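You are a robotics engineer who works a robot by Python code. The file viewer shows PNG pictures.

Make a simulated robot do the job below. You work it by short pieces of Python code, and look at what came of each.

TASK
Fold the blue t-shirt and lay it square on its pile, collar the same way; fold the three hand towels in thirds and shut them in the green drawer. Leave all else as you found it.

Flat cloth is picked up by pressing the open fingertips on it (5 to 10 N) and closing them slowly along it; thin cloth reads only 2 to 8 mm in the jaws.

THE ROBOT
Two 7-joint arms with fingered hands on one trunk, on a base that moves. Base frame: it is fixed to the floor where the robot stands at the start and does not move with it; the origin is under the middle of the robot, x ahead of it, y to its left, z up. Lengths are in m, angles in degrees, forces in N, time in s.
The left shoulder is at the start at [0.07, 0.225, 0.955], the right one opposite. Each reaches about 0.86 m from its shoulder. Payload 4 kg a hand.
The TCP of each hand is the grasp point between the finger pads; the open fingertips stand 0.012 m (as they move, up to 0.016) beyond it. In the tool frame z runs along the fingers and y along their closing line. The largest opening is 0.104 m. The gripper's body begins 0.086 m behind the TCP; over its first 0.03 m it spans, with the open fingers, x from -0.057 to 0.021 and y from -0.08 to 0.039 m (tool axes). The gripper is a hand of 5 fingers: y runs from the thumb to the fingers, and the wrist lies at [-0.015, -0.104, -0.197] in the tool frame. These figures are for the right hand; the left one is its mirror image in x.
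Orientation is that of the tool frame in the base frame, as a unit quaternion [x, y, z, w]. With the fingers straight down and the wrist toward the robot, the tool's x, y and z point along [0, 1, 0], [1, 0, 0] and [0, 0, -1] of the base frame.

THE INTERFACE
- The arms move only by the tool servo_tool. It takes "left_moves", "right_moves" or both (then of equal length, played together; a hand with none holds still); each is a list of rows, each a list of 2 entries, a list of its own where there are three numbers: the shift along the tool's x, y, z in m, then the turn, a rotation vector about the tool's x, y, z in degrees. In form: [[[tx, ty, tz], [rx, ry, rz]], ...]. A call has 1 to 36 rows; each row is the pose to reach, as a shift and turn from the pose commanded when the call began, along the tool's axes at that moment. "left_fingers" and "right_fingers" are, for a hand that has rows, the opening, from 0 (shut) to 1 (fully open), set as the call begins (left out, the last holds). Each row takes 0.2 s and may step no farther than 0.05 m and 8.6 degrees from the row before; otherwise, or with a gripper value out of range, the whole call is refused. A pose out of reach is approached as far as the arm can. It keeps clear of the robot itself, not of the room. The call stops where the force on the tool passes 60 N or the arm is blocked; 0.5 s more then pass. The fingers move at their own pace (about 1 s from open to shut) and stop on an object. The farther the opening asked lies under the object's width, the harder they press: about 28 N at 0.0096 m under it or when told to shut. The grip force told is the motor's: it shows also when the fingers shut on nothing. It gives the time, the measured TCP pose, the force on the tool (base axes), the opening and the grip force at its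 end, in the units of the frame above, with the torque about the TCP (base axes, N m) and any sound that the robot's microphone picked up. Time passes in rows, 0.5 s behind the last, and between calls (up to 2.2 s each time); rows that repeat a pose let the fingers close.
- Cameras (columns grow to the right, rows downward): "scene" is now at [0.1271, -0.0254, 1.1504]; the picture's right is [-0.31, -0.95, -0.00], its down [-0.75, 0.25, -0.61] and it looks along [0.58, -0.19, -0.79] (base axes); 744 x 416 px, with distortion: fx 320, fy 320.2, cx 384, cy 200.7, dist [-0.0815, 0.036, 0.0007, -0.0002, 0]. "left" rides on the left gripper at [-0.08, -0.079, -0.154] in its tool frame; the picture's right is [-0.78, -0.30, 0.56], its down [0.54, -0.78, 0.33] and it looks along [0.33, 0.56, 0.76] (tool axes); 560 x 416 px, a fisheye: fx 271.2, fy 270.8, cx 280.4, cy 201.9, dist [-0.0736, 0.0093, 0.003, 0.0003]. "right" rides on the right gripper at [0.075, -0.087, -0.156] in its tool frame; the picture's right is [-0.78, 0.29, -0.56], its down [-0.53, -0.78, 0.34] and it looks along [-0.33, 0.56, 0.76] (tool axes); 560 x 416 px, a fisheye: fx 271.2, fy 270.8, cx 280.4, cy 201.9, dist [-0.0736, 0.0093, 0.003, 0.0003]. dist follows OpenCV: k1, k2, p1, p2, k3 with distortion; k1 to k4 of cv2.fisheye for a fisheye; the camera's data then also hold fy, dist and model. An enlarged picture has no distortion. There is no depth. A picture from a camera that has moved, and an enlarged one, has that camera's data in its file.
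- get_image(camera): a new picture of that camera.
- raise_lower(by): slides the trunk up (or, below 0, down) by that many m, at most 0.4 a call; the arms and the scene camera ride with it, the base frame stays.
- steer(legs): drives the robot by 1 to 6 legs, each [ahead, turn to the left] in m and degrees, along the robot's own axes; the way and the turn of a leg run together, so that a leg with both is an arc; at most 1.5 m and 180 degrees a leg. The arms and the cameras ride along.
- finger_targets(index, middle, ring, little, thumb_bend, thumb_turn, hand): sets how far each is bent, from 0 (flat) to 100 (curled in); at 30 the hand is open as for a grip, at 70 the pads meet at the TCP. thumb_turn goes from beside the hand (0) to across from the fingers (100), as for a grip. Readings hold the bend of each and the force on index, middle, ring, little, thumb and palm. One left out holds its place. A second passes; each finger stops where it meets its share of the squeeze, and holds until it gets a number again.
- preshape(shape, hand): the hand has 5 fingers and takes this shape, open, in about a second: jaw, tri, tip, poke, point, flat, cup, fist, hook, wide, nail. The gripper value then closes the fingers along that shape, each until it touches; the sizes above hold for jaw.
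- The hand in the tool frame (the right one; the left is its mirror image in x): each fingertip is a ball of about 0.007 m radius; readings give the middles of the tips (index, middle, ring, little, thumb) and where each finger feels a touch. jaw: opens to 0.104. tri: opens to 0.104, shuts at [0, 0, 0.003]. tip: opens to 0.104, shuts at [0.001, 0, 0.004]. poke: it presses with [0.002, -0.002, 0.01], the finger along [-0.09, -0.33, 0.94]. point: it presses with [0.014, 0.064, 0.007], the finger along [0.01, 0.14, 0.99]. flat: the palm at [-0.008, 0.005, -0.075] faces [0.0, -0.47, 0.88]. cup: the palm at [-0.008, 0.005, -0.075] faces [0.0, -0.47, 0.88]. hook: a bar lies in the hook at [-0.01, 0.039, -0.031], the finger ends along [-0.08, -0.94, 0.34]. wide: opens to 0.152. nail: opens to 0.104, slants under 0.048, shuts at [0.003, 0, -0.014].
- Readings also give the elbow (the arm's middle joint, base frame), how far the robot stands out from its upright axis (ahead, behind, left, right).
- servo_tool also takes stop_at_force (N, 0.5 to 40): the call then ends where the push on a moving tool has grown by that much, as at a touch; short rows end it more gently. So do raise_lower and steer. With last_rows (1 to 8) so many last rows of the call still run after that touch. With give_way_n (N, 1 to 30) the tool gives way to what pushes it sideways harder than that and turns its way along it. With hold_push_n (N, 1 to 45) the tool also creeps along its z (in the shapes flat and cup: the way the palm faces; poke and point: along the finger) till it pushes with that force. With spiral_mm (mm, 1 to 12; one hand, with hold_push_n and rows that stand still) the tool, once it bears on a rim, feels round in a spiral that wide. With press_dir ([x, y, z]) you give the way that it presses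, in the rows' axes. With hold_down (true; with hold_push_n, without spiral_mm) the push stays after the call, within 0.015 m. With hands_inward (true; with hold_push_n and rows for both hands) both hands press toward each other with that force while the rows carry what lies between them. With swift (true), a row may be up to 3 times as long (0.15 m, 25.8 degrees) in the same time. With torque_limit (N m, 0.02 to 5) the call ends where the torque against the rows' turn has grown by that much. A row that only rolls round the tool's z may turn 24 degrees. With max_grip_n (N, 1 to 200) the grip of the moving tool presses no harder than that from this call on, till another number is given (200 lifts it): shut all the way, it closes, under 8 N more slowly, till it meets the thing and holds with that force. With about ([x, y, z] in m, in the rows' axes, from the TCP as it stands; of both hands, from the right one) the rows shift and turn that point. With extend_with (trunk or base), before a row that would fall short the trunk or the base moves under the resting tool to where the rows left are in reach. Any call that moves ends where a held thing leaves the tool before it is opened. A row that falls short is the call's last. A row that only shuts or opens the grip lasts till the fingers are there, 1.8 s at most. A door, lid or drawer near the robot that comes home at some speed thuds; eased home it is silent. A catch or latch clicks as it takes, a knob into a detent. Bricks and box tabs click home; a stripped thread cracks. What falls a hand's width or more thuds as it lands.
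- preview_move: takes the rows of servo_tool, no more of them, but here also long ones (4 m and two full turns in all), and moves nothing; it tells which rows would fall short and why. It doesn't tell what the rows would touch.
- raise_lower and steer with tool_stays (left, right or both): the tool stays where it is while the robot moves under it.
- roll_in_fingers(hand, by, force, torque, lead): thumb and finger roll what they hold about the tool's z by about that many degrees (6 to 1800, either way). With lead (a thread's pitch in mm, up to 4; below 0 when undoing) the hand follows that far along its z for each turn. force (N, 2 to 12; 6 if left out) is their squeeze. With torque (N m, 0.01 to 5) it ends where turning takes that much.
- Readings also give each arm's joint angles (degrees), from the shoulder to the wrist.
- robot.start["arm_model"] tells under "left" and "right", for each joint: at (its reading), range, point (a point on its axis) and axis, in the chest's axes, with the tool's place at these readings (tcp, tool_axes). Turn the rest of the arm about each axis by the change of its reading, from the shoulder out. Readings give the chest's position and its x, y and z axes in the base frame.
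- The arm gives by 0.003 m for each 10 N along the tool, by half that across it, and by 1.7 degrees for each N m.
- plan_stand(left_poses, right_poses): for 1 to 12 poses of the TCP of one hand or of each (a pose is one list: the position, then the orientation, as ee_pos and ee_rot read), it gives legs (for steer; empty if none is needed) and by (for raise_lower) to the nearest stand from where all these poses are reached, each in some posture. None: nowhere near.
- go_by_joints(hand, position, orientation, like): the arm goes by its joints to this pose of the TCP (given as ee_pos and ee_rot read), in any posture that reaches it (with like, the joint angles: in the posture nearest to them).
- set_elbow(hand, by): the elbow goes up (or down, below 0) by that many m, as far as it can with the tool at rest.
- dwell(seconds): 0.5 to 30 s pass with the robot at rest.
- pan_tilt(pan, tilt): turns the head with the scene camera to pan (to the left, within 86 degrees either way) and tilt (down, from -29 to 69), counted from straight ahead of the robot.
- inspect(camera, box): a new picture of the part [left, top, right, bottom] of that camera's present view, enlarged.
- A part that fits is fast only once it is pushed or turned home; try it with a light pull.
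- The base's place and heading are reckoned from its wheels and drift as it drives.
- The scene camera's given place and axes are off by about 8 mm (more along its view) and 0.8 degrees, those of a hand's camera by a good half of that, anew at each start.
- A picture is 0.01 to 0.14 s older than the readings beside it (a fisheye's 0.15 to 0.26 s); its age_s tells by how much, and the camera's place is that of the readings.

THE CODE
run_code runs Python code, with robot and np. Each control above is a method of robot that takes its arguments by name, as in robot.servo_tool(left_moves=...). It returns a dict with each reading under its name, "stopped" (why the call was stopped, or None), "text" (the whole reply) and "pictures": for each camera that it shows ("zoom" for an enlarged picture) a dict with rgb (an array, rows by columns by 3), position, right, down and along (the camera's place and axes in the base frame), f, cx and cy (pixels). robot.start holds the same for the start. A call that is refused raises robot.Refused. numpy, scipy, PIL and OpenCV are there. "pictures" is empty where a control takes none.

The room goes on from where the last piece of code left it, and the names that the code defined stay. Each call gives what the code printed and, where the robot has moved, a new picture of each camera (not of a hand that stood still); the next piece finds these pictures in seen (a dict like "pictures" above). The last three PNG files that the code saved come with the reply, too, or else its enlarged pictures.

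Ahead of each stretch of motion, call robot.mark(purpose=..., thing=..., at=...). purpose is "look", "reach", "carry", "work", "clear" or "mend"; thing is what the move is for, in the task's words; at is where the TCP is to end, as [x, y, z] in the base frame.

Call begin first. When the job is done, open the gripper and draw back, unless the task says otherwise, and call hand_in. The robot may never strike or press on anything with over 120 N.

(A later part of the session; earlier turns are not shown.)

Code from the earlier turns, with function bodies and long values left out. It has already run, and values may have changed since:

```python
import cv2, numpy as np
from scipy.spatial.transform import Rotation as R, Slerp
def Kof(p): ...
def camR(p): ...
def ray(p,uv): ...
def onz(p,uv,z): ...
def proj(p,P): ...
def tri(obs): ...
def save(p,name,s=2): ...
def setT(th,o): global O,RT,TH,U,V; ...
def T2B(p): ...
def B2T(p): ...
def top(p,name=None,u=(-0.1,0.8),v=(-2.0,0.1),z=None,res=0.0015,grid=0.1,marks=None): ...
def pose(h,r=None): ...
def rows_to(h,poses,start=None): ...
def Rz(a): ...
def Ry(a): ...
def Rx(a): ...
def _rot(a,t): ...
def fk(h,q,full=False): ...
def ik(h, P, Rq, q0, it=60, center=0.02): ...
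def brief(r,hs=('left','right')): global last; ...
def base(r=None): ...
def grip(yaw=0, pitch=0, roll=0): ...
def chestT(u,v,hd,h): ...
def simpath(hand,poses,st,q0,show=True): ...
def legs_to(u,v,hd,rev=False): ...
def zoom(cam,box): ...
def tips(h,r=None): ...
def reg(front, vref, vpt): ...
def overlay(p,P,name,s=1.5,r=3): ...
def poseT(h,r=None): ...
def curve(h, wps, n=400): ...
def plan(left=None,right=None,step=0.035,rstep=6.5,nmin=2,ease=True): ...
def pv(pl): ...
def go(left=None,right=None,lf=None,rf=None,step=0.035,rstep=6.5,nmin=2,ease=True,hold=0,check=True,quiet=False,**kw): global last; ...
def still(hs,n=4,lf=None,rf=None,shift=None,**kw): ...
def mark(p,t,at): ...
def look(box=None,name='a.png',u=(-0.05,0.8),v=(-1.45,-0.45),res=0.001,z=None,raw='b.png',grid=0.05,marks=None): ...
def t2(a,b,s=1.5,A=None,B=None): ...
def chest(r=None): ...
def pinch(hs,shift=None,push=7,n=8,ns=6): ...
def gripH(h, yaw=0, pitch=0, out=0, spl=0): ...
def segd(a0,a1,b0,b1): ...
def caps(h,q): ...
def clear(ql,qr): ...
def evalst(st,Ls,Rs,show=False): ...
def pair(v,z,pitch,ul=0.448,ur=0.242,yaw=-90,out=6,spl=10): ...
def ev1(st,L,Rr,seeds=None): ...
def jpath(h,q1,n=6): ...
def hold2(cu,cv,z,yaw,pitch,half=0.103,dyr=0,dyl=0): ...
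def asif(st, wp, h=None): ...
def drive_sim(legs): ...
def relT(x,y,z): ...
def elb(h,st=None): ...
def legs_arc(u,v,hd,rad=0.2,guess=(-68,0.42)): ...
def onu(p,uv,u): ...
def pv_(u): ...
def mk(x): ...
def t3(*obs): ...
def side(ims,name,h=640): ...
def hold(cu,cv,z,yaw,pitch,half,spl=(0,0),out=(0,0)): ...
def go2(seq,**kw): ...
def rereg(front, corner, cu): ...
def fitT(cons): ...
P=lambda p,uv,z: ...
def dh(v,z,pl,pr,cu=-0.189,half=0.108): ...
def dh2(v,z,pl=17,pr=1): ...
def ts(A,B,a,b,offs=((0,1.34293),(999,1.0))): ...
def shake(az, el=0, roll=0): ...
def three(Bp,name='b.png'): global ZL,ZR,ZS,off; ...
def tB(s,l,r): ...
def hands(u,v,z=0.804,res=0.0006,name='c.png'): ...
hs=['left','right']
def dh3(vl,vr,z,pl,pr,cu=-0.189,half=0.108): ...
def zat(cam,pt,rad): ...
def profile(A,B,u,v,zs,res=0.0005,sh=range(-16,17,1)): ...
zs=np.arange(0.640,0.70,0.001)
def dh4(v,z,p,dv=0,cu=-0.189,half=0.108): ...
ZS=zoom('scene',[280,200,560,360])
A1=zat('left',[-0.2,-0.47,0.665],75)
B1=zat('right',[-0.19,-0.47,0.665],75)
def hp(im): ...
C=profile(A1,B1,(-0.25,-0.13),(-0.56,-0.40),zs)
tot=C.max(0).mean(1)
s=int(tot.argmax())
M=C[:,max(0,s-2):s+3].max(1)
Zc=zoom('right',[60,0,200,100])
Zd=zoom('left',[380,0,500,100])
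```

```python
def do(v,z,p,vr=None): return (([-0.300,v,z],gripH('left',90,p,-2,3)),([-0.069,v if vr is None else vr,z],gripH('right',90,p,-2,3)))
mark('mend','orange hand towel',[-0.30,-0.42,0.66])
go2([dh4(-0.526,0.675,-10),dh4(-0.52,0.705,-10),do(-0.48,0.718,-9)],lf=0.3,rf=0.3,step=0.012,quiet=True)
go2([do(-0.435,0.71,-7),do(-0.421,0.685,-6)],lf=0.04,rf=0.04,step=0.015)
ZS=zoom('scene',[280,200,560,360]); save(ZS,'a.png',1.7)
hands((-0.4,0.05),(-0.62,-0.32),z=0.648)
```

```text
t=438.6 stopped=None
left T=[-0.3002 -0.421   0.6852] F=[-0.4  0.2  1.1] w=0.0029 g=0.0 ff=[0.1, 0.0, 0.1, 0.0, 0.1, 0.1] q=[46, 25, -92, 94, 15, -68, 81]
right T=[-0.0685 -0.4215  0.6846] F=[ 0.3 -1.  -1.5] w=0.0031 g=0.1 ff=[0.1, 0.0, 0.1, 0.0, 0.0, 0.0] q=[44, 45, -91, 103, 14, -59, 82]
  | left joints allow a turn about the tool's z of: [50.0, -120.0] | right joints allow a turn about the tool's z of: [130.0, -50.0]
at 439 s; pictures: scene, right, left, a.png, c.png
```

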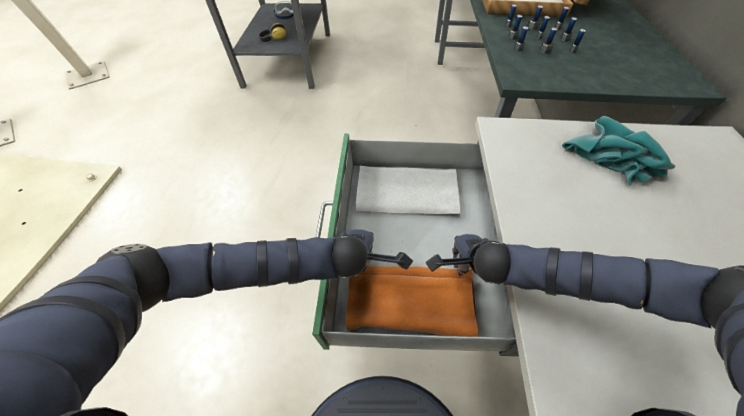

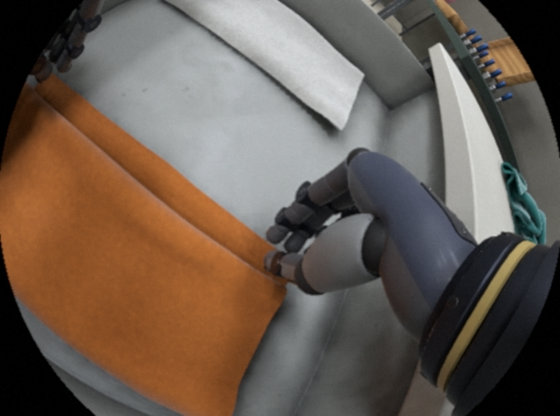

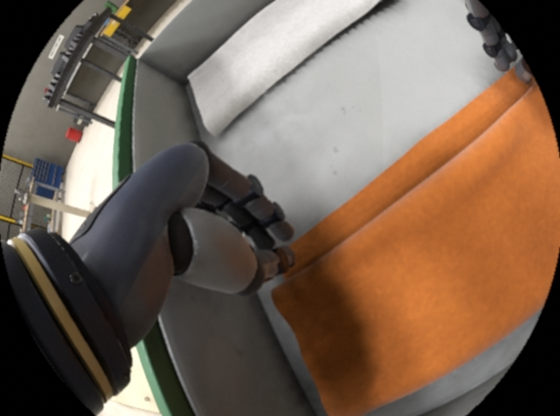

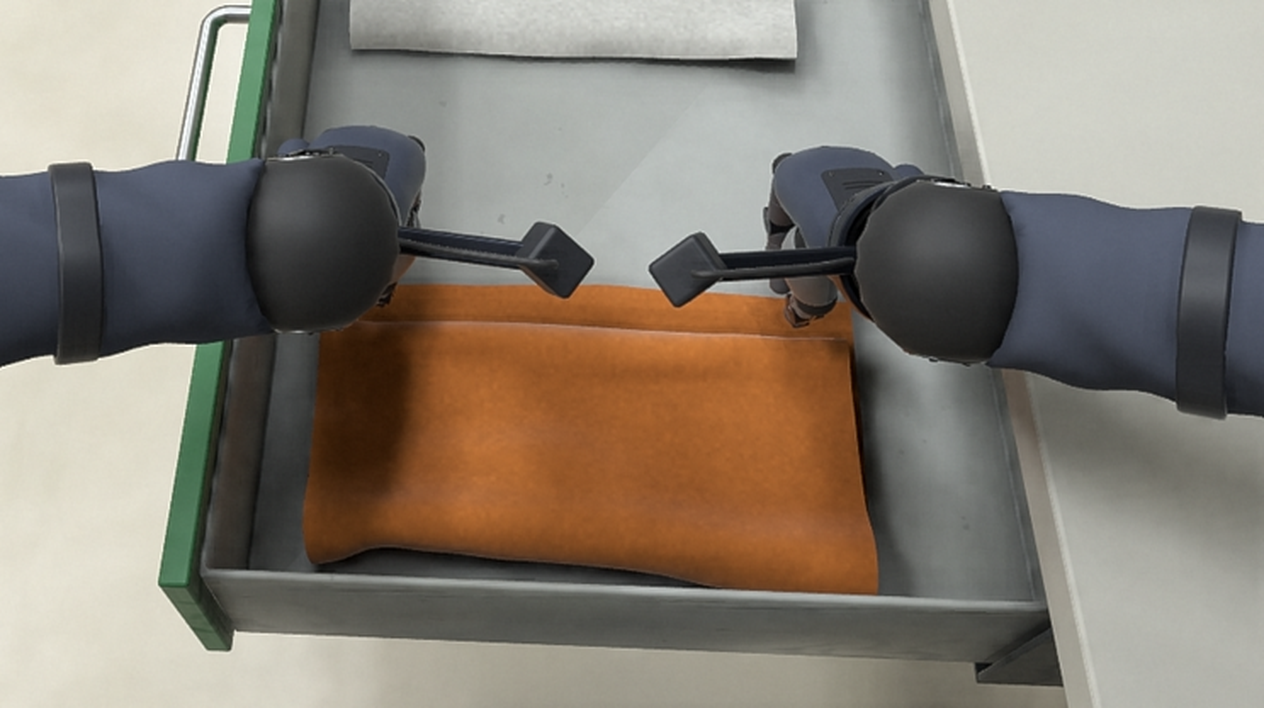

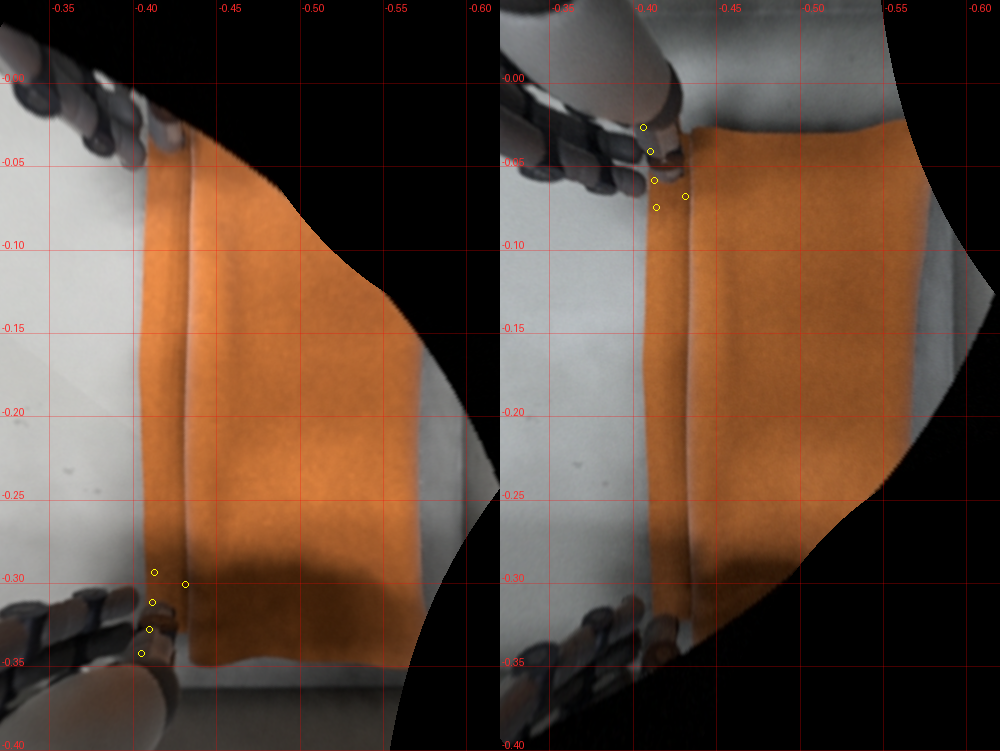

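```python
go2([do(-0.420,0.663,-5,-0.4205)],step=0.012,quiet=True)
last=still(hs,n=6,hold_push_n=7)
last=still(hs,n=3,lf=0.4,rf=0.4,shift={'left':[0,-0.0195,0],'right':[0,-0.0195,0]},hold_push_n=6)
ZL=zoom('left',[200,150,420,360]); ZR=zoom('right',[140,150,360,360]); side([ZL,ZR],'b.png',700); print(B2T(tips('left')).round(3),B2T(tips('right')).round(3))
hands((-0.4,0.05),(-0.62,-0.32),z=0.648)
```

```text
t=441.4 stopped=None
left T=[-0.2999 -0.4209  0.6568] F=[0.7 0.4 3.2] w=0.0027 g=0.1 ff=[0.0, 0.0, 0.0, 0.0, 0.1, 0.1] q=[44, 23, -93, 89, 11, -64, 83]
right T=[-0.0691 -0.4192  0.6557] F=[ 0.  -2.1  8.1] w=0.0050 g=0.1 ff=[0.1, 0.1, 0.0, 0.0, 0.1, 0.1] q=[41, 43, -91, 97, 9, -56, 84]
  | left joints allow a turn about the tool's z of: [60.0, -100.0] | right joints allow a turn about the tool's z of: [160.0, -60.0]
t=442.5 stopped=None
left T=[-0.2996 -0.4394  0.6566] F=[ 1.8 -0.1  5.8] w=0.0451 g=24.9 ff=[0.0, 0.0, 0.0, 0.0, 0.0, 0.0] q=[42, 24, -94, 92, 9, -66, 84]
right T=[-0.069  -0.4393  0.6556] F=[-0.6 -0.1  1.4] w=0.0351 g=20.5 ff=[0.1, 0.0, 0.1, 0.0, 0.0, 0.0] q=[39, 44, -91, 100, 6, -57, 86]
  | left joints allow a turn about the tool's z of: [70.0, -110.0] | right joints allow a turn about the tool's z of: [130.0, -70.0]
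[[-0.291 -0.408  0.651]
 [-0.309 -0.404  0.652]
 [-0.326 -0.409  0.655]
 [-0.34  -0.405  0.667]
 [-0.299 -0.457  0.657]] [[-0.076 -0.42   0.653]
 [-0.059 -0.413  0.652]
 [-0.042 -0.411  0.654]
 [-0.029 -0.406  0.667]
 [-0.071 -0.442  0.659]]
at 444 s; pictures: scene, right, left, b.png, c.png
```

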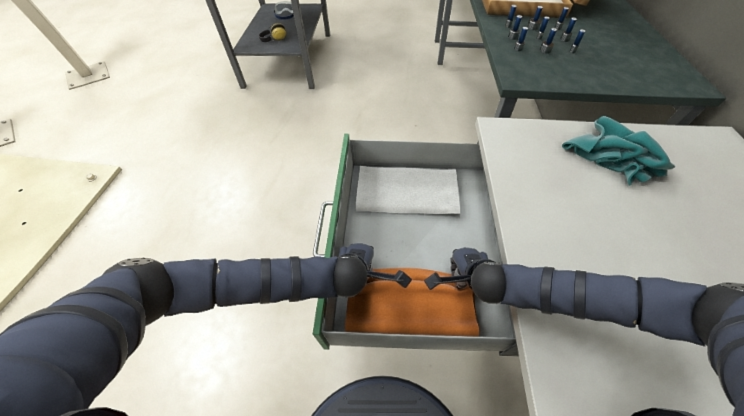

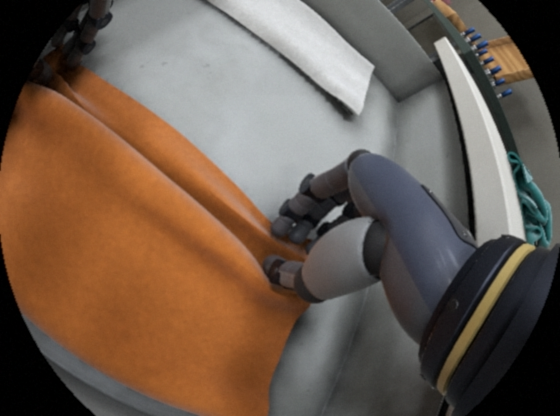

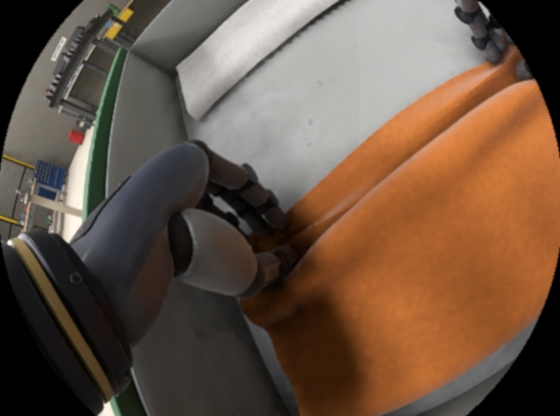

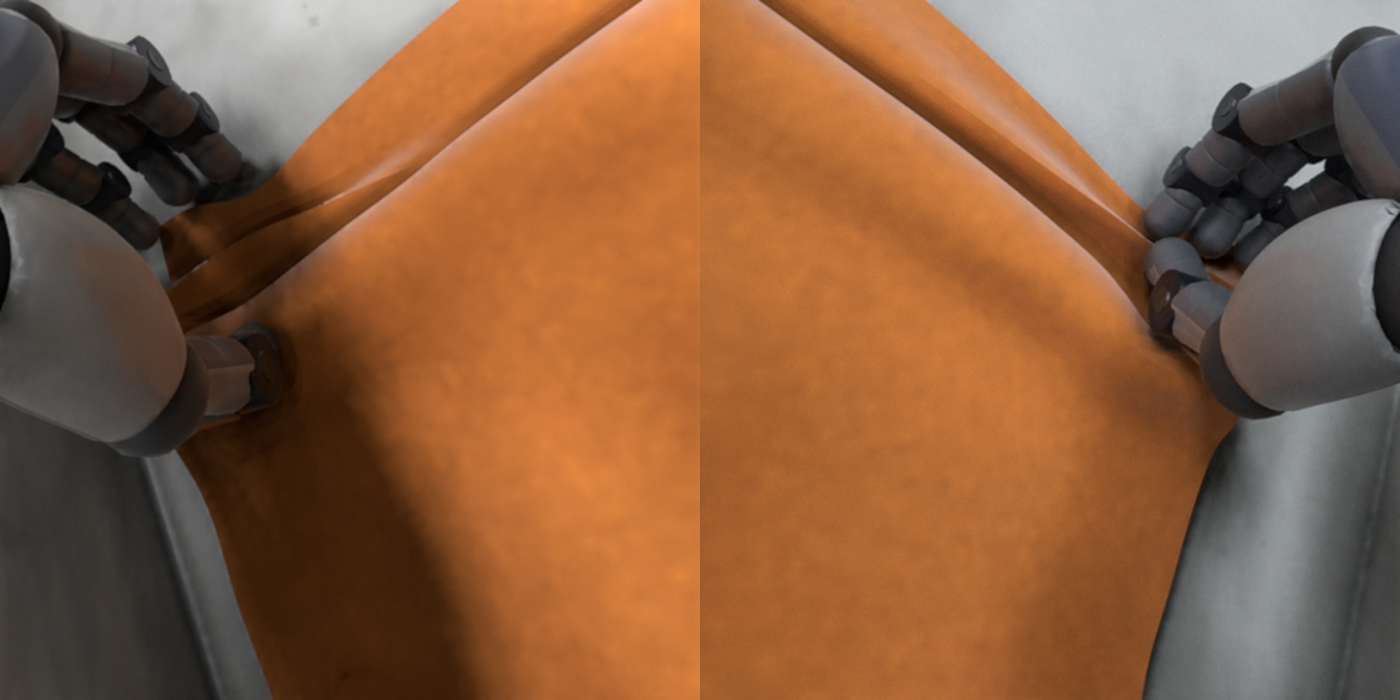

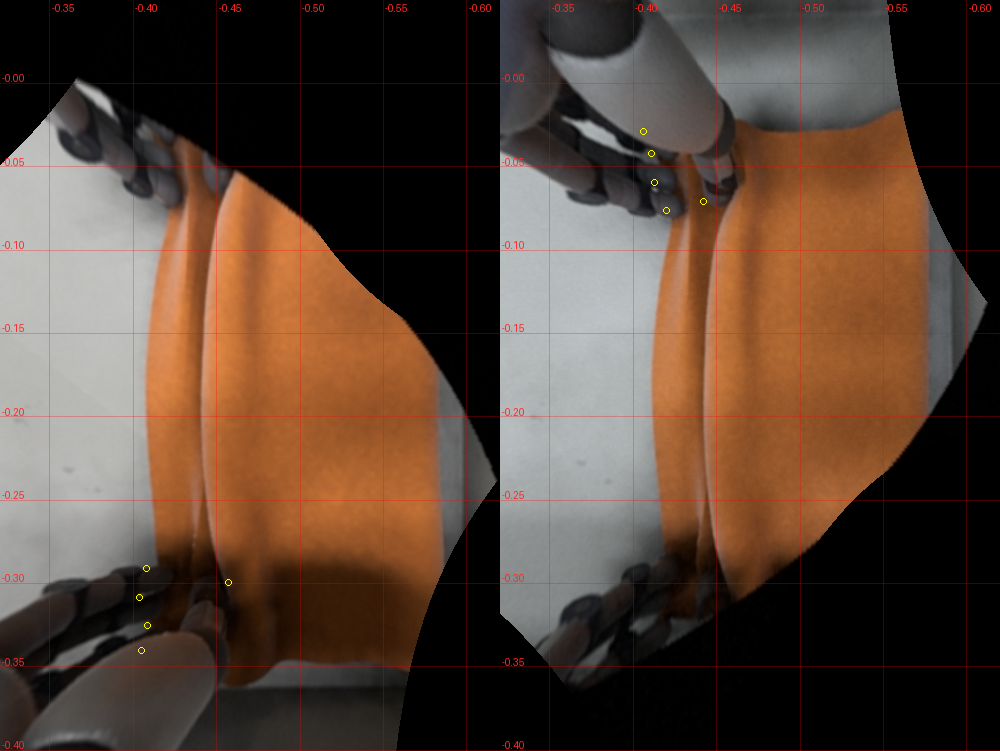

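```python
ZL=zoom('left',[235,190,345,300]); ZR=zoom('right',[215,190,325,300]); side([ZL,ZR],'b.png',760)
Zc=zoom('right',[5,20,125,140]);Zd=zoom('left',[440,20,555,135]); side([Zc,Zd],'c.png',760);
```

```text
at 444 s; pictures: b.png, c.png
```

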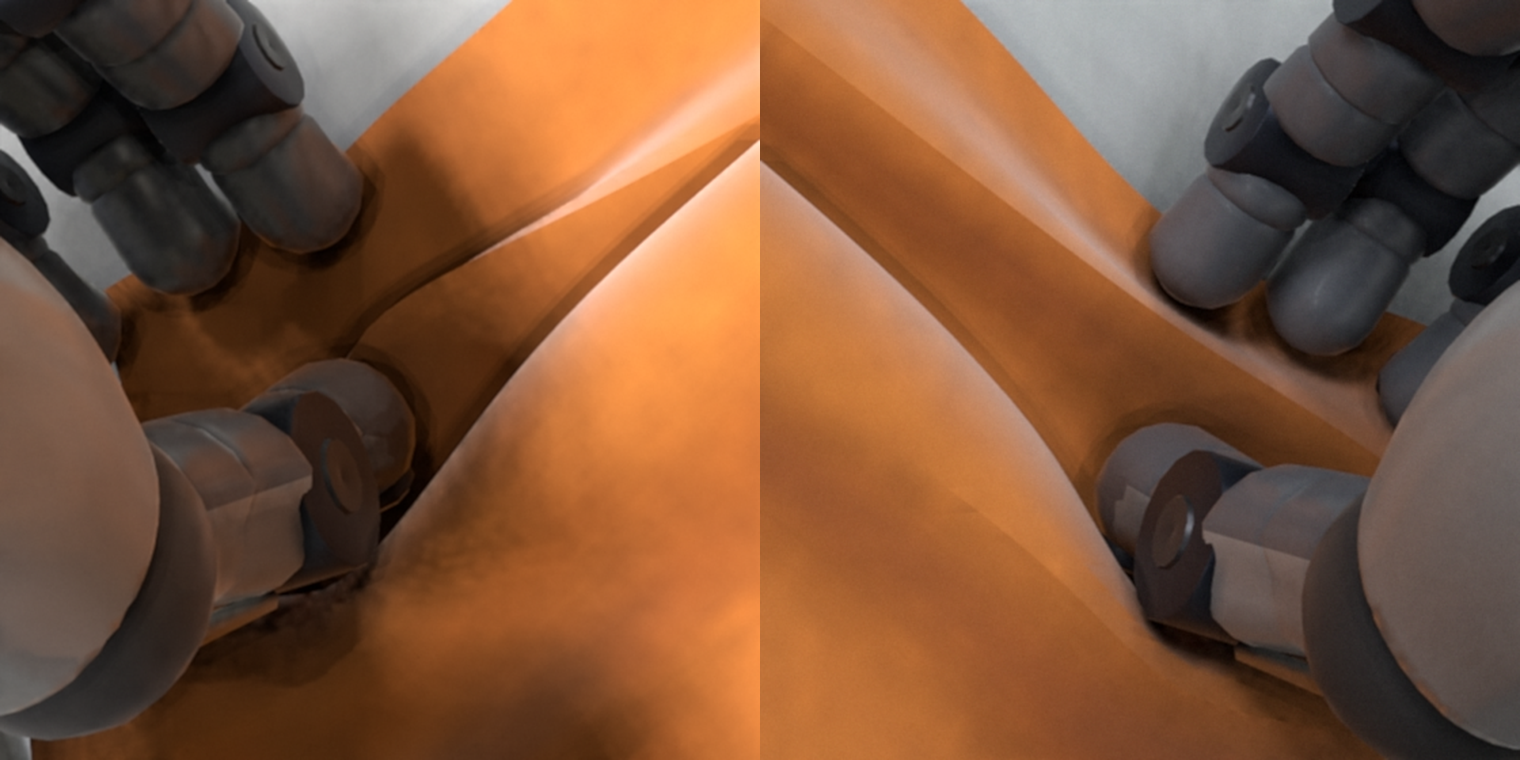

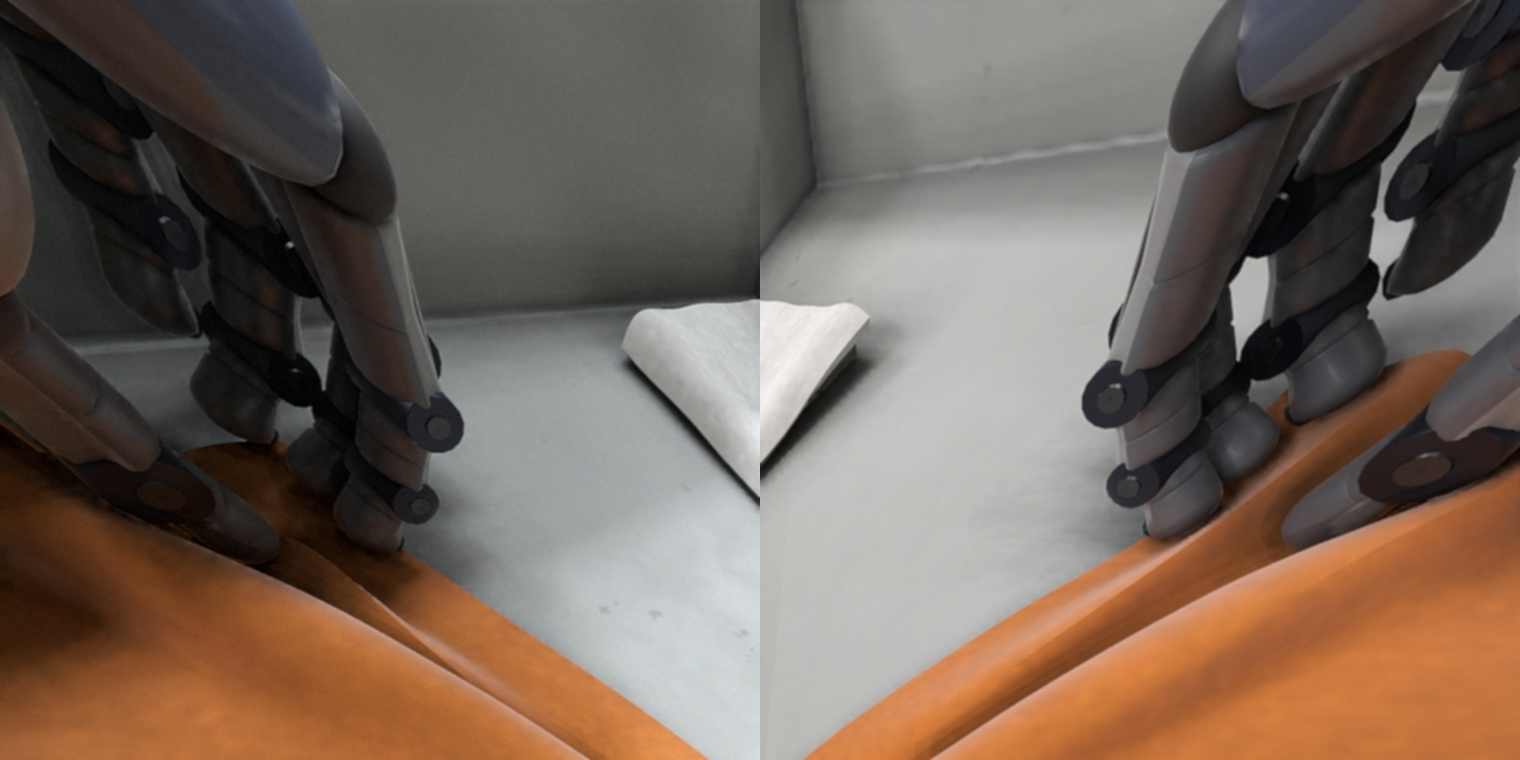

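```python
a={}
for h in hs:
    q=pose(h)[1]; d=q.inv().apply(RT@np.array([0,0.002,0])); rv=q.inv().apply(RT@np.array([6.0,0,0]))
    print(h,(RT.T@(q*R.from_rotvec(np.radians(rv))).apply([0,0,1])).round(3))
    a[h+'_moves']=[[(d*min(1,(i+1)/5)).tolist(),(rv*min(1,(i+1)/2)).tolist()] for i in range(8)]; a[h+'_fingers']=0
last=robot.servo_tool(**a,hold_push_n=7,max_grip_n=7); brief(last,hs)
ZL=zoom('left',[225,180,365,320]); ZR=zoom('right',[195,180,335,320]); side([ZL,ZR],'b.png',700);
```

```text
left [-0.033  0.029 -0.999]
right [ 0.036  0.034 -0.999]
t=445.7 stopped=None
left T=[-0.2997 -0.4387  0.6539] F=[ 1.4 -2.1  6.5] w=0.0173 g=6.7 ff=[0.0, 0.0, 0.0, 0.1, 0.1, 0.1] q=[39, 25, -94, 92, -1, -66, 89]
right T=[-0.0694 -0.4377  0.6545] F=[-0.4 -1.4  6.6] w=0.0116 g=7.3 ff=[0.0, 0.0, 0.1, 0.0, 0.1, 0.1] q=[35, 44, -90, 101, -3, -58, 90]
  | left joints allow a turn about the tool's z of: [80.0, -110.0] | right joints allow a turn about the tool's z of: [130.0, -340.0]
at 446 s; pictures: scene, right, left, b.png
```

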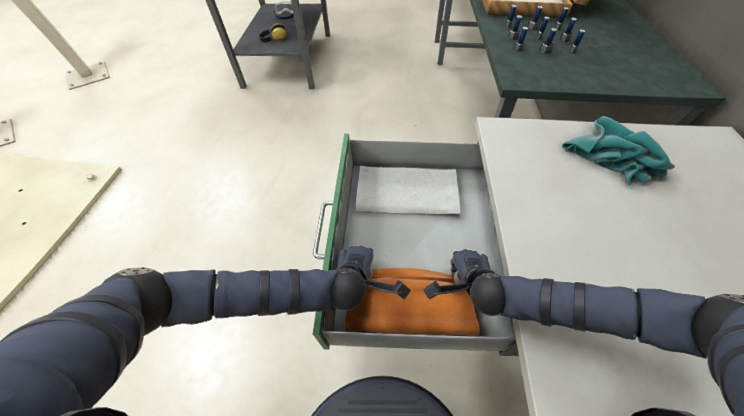

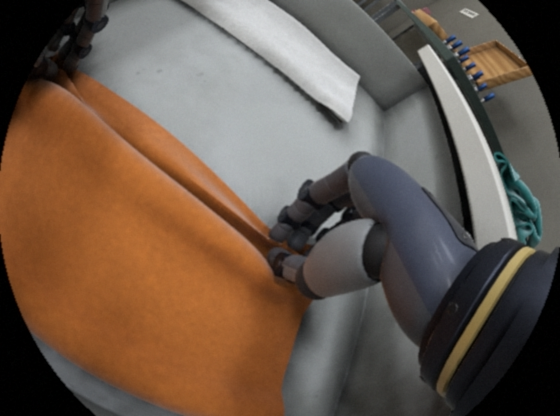

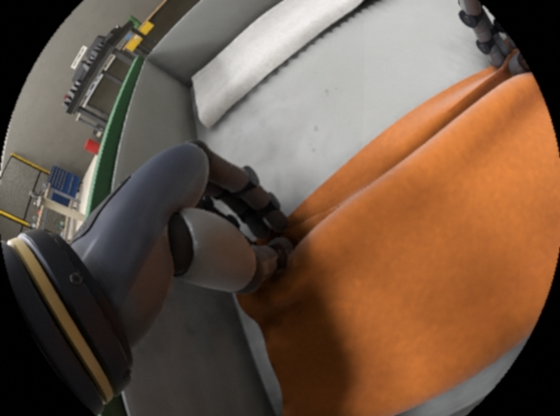

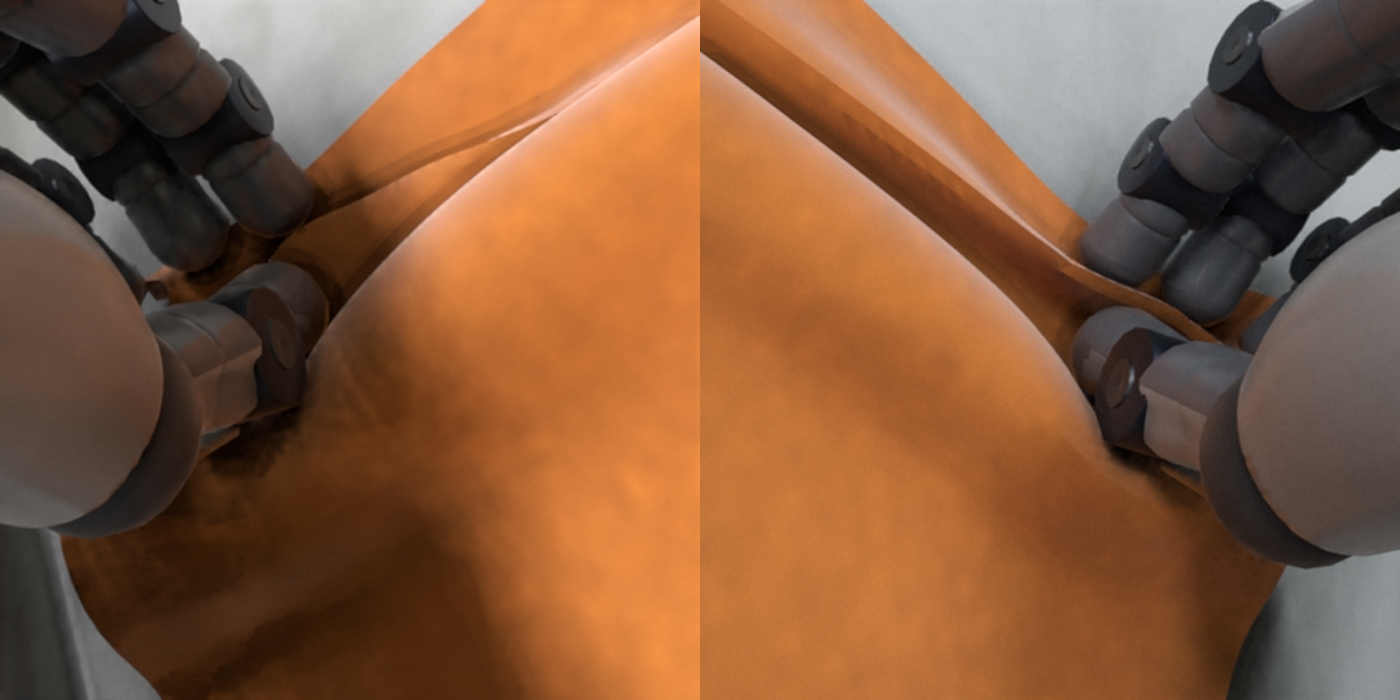

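```python
last=still(hs,n=5,lf=0,rf=0,hold_push_n=5,max_grip_n=28)
ZL=zoom('left',[235,190,345,300]); ZR=zoom('right',[215,190,325,300]); side([ZL,ZR],'b.png',700);
```

```text
t=447.2 stopped=None
left T=[-0.2997 -0.4382  0.6537] F=[ 1.  -1.2  4.7] w=0.0101 g=28.2 ff=[0.0, 0.1, 0.0, 0.0, 0.0, 0.0] q=[39, 25, -94, 92, -1, -66, 89]
right T=[-0.0694 -0.438   0.6547] F=[-0.2 -0.4  6.9] w=0.0074 g=27.9 ff=[0.0, 0.0, 0.0, 0.1, 0.0, 0.0] q=[35, 44, -90, 101, -4, -58, 90]
  | left joints allow a turn about the tool's z of: [80.0, -110.0] | right joints allow a turn about the tool's z of: [130.0, -340.0]
at 447 s; pictures: scene, right, left, b.png
```

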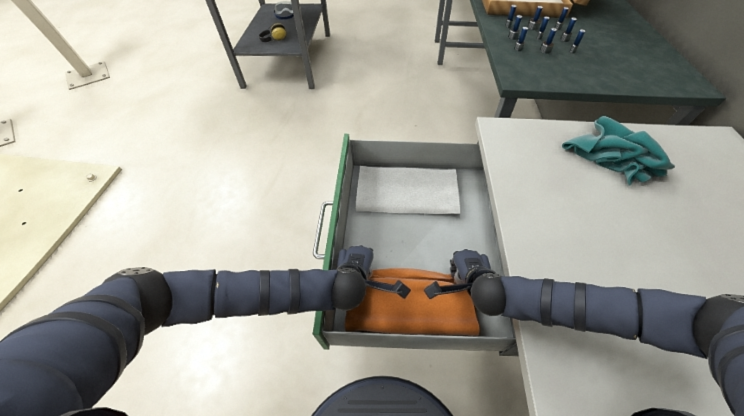

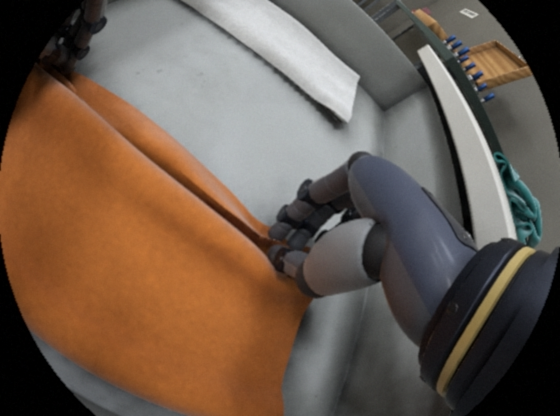

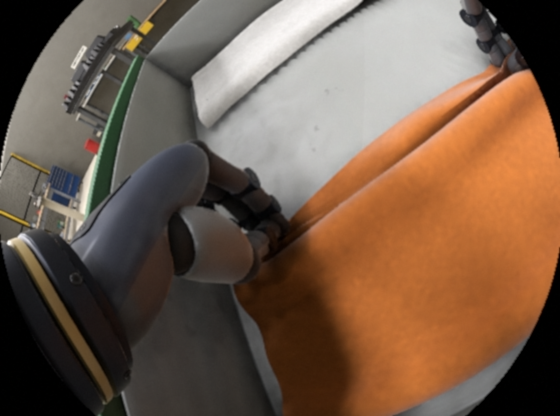

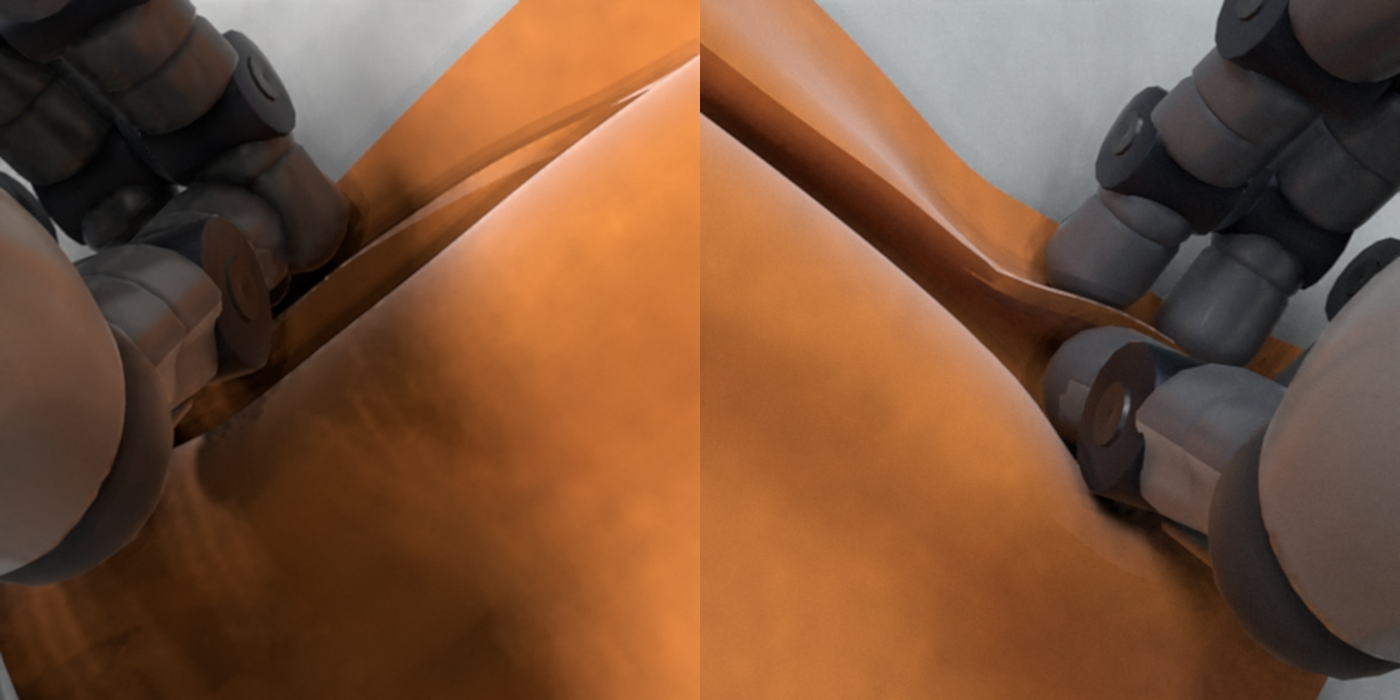

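```python
go2([do(-0.432,0.675,0),do(-0.42,0.70,0)],lf=0,rf=0,step=0.01)
ZL=zoom('left',[200,150,420,360]); ZR=zoom('right',[140,150,360,360]); side([ZL,ZR],'b.png',700); ZS=zoom('scene',[280,200,560,360]); save(ZS,'a.png',1.7)
```

```text
t=448.5 stopped=stopped in row 3 (left hand): the held thing left the tool; the commanded pose is now the measured one
left T=[-0.3004 -0.4353  0.6632] F=[ 0.2 -0.1  2. ] w=0.0008 g=0.1 ff=[0.0, 0.1, 0.0, 0.1, 0.0, 0.0] q=[40, 25, -93, 94, 1, -67, 87]
right T=[-0.0684 -0.4363  0.662 ] F=[ 0.  -1.3 -0.6] w=0.0058 g=28.1 ff=[0.0, 0.1, 0.1, 0.1, 0.0, 0.1] q=[36, 45, -89, 102, -2, -59, 89]
  | left joints allow a turn about the tool's z of: [80.0, -110.0] | right joints allow a turn about the tool's z of: [130.0, -340.0] | stopped in row 3 (left hand): the held thing left the tool; the commanded pose is now the measured one
at 448 s; pictures: scene, right, left, b.png, a.png
```

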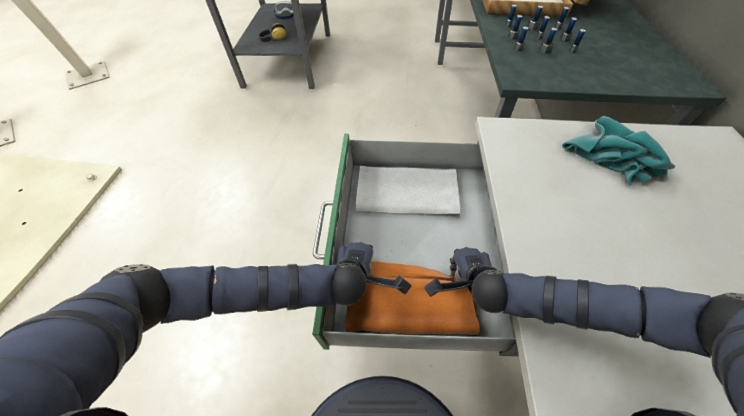

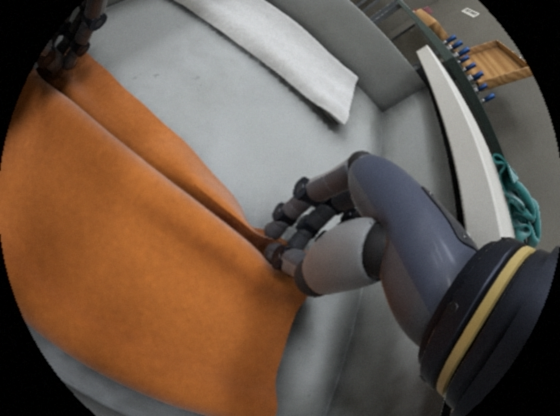

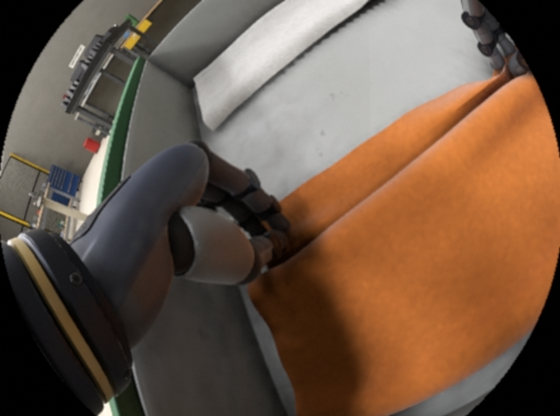

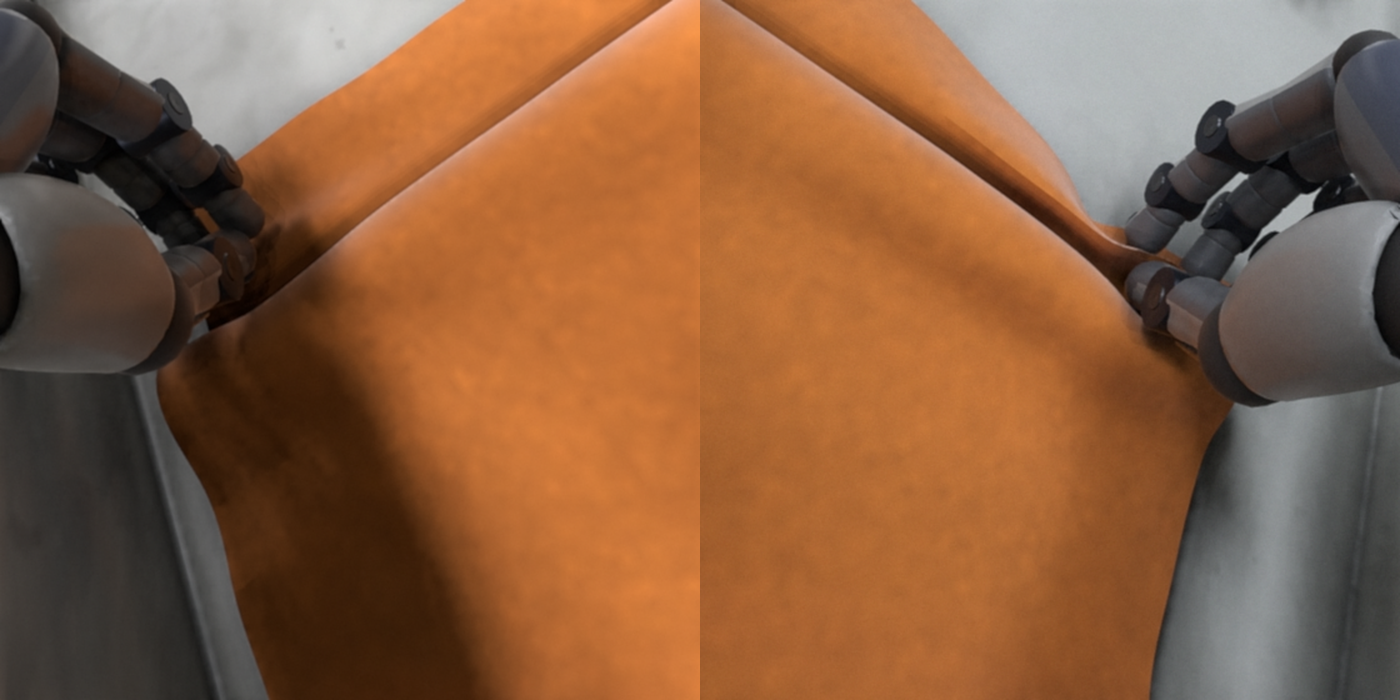

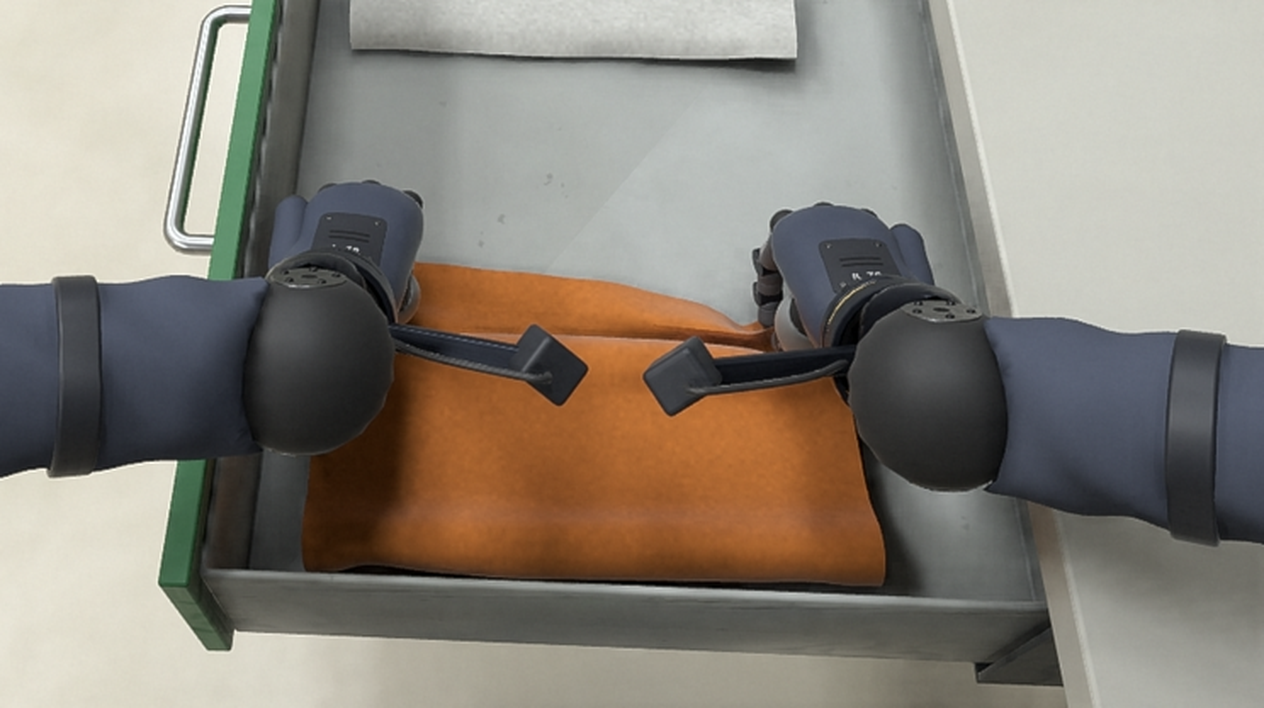

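```python
print(B2T(P(ZS,np.array((420,262))/1.7,0.648)).round(3),B2T(P(ZS,np.array((430,331))/1.7,0.66)).round(3))
gl=gripH('left',90,1,-2,3)
go([([-0.300,-0.428,0.672],gl),([-0.300,-0.421,0.674],gl)],None,lf=0.3,step=0.006,nmin=3)
hands((-0.4,0.05),(-0.62,-0.32),z=0.648)
```

```text
[-0.285 -0.393  0.648] [-0.276 -0.441  0.66 ]
t=450.0 stopped=None
left T=[-0.3001 -0.4207  0.674 ] F=[ 1.9 -1.6  0.2] w=0.0282 g=0.1 ff=[0.0, 0.1, 0.0, 0.1, 0.0, 0.1] q=[42, 25, -92, 94, 3, -67, 85]
  | left joints allow a turn about the tool's z of: [80.0, -110.0]
at 450 s; pictures: scene, left, c.png
```

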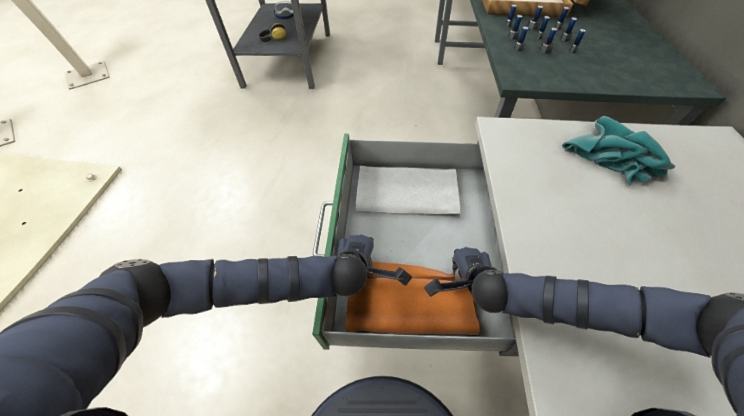

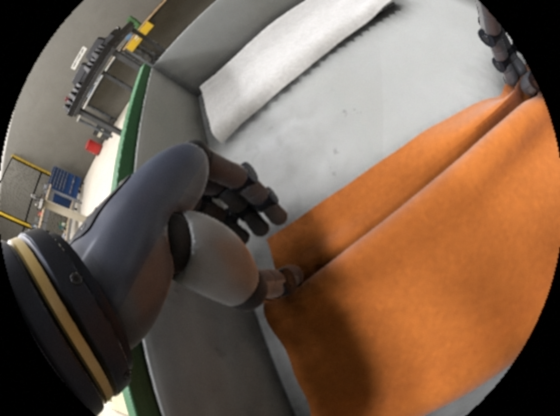

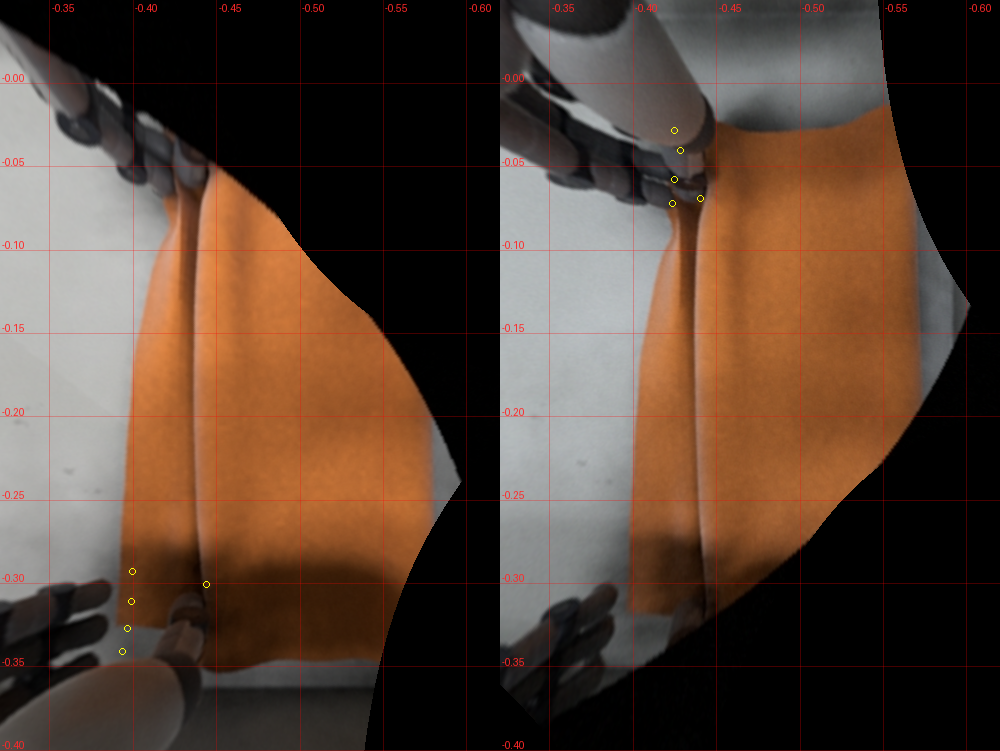

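```python
gl=gripH('left',90,3,-2,3)
go([([-0.299,-0.412,0.665],gl),([-0.299,-0.419,0.659],gl)],None,step=0.006,quiet=True)
last=still(['left'],n=5,hold_push_n=8)
ZL0=zoom('left',[215,170,365,320])
last=pinch(['left'],shift={'left':[0,-0.006,0]},push=7)
ZL=zoom('left',[215,170,365,320]); side([ZL0,ZL],'b.png',700);
```

```text
t=452.6 stopped=None
left T=[-0.2986 -0.419   0.655 ] F=[ 0.4 -2.2  6.7] w=0.0331 g=0.1 ff=[0.0, 0.0, 0.0, 0.0, 0.1, 0.1] q=[39, 24, -92, 90, -1, -64, 87]
  | left joints allow a turn about the tool's z of: [80.0, -100.0]
t=454.7 stopped=None
left T=[-0.2986 -0.4248  0.6559] F=[-0.2  1.   6.3] w=0.0000 g=6.7 ff=[0.0, 0.1, 0.0, 0.0, 0.0, 0.0] q=[39, 24, -92, 91, -2, -65, 88]
  | left joints allow a turn about the tool's z of: [80.0, -100.0]
at 455 s; pictures: scene, left, b.png
```

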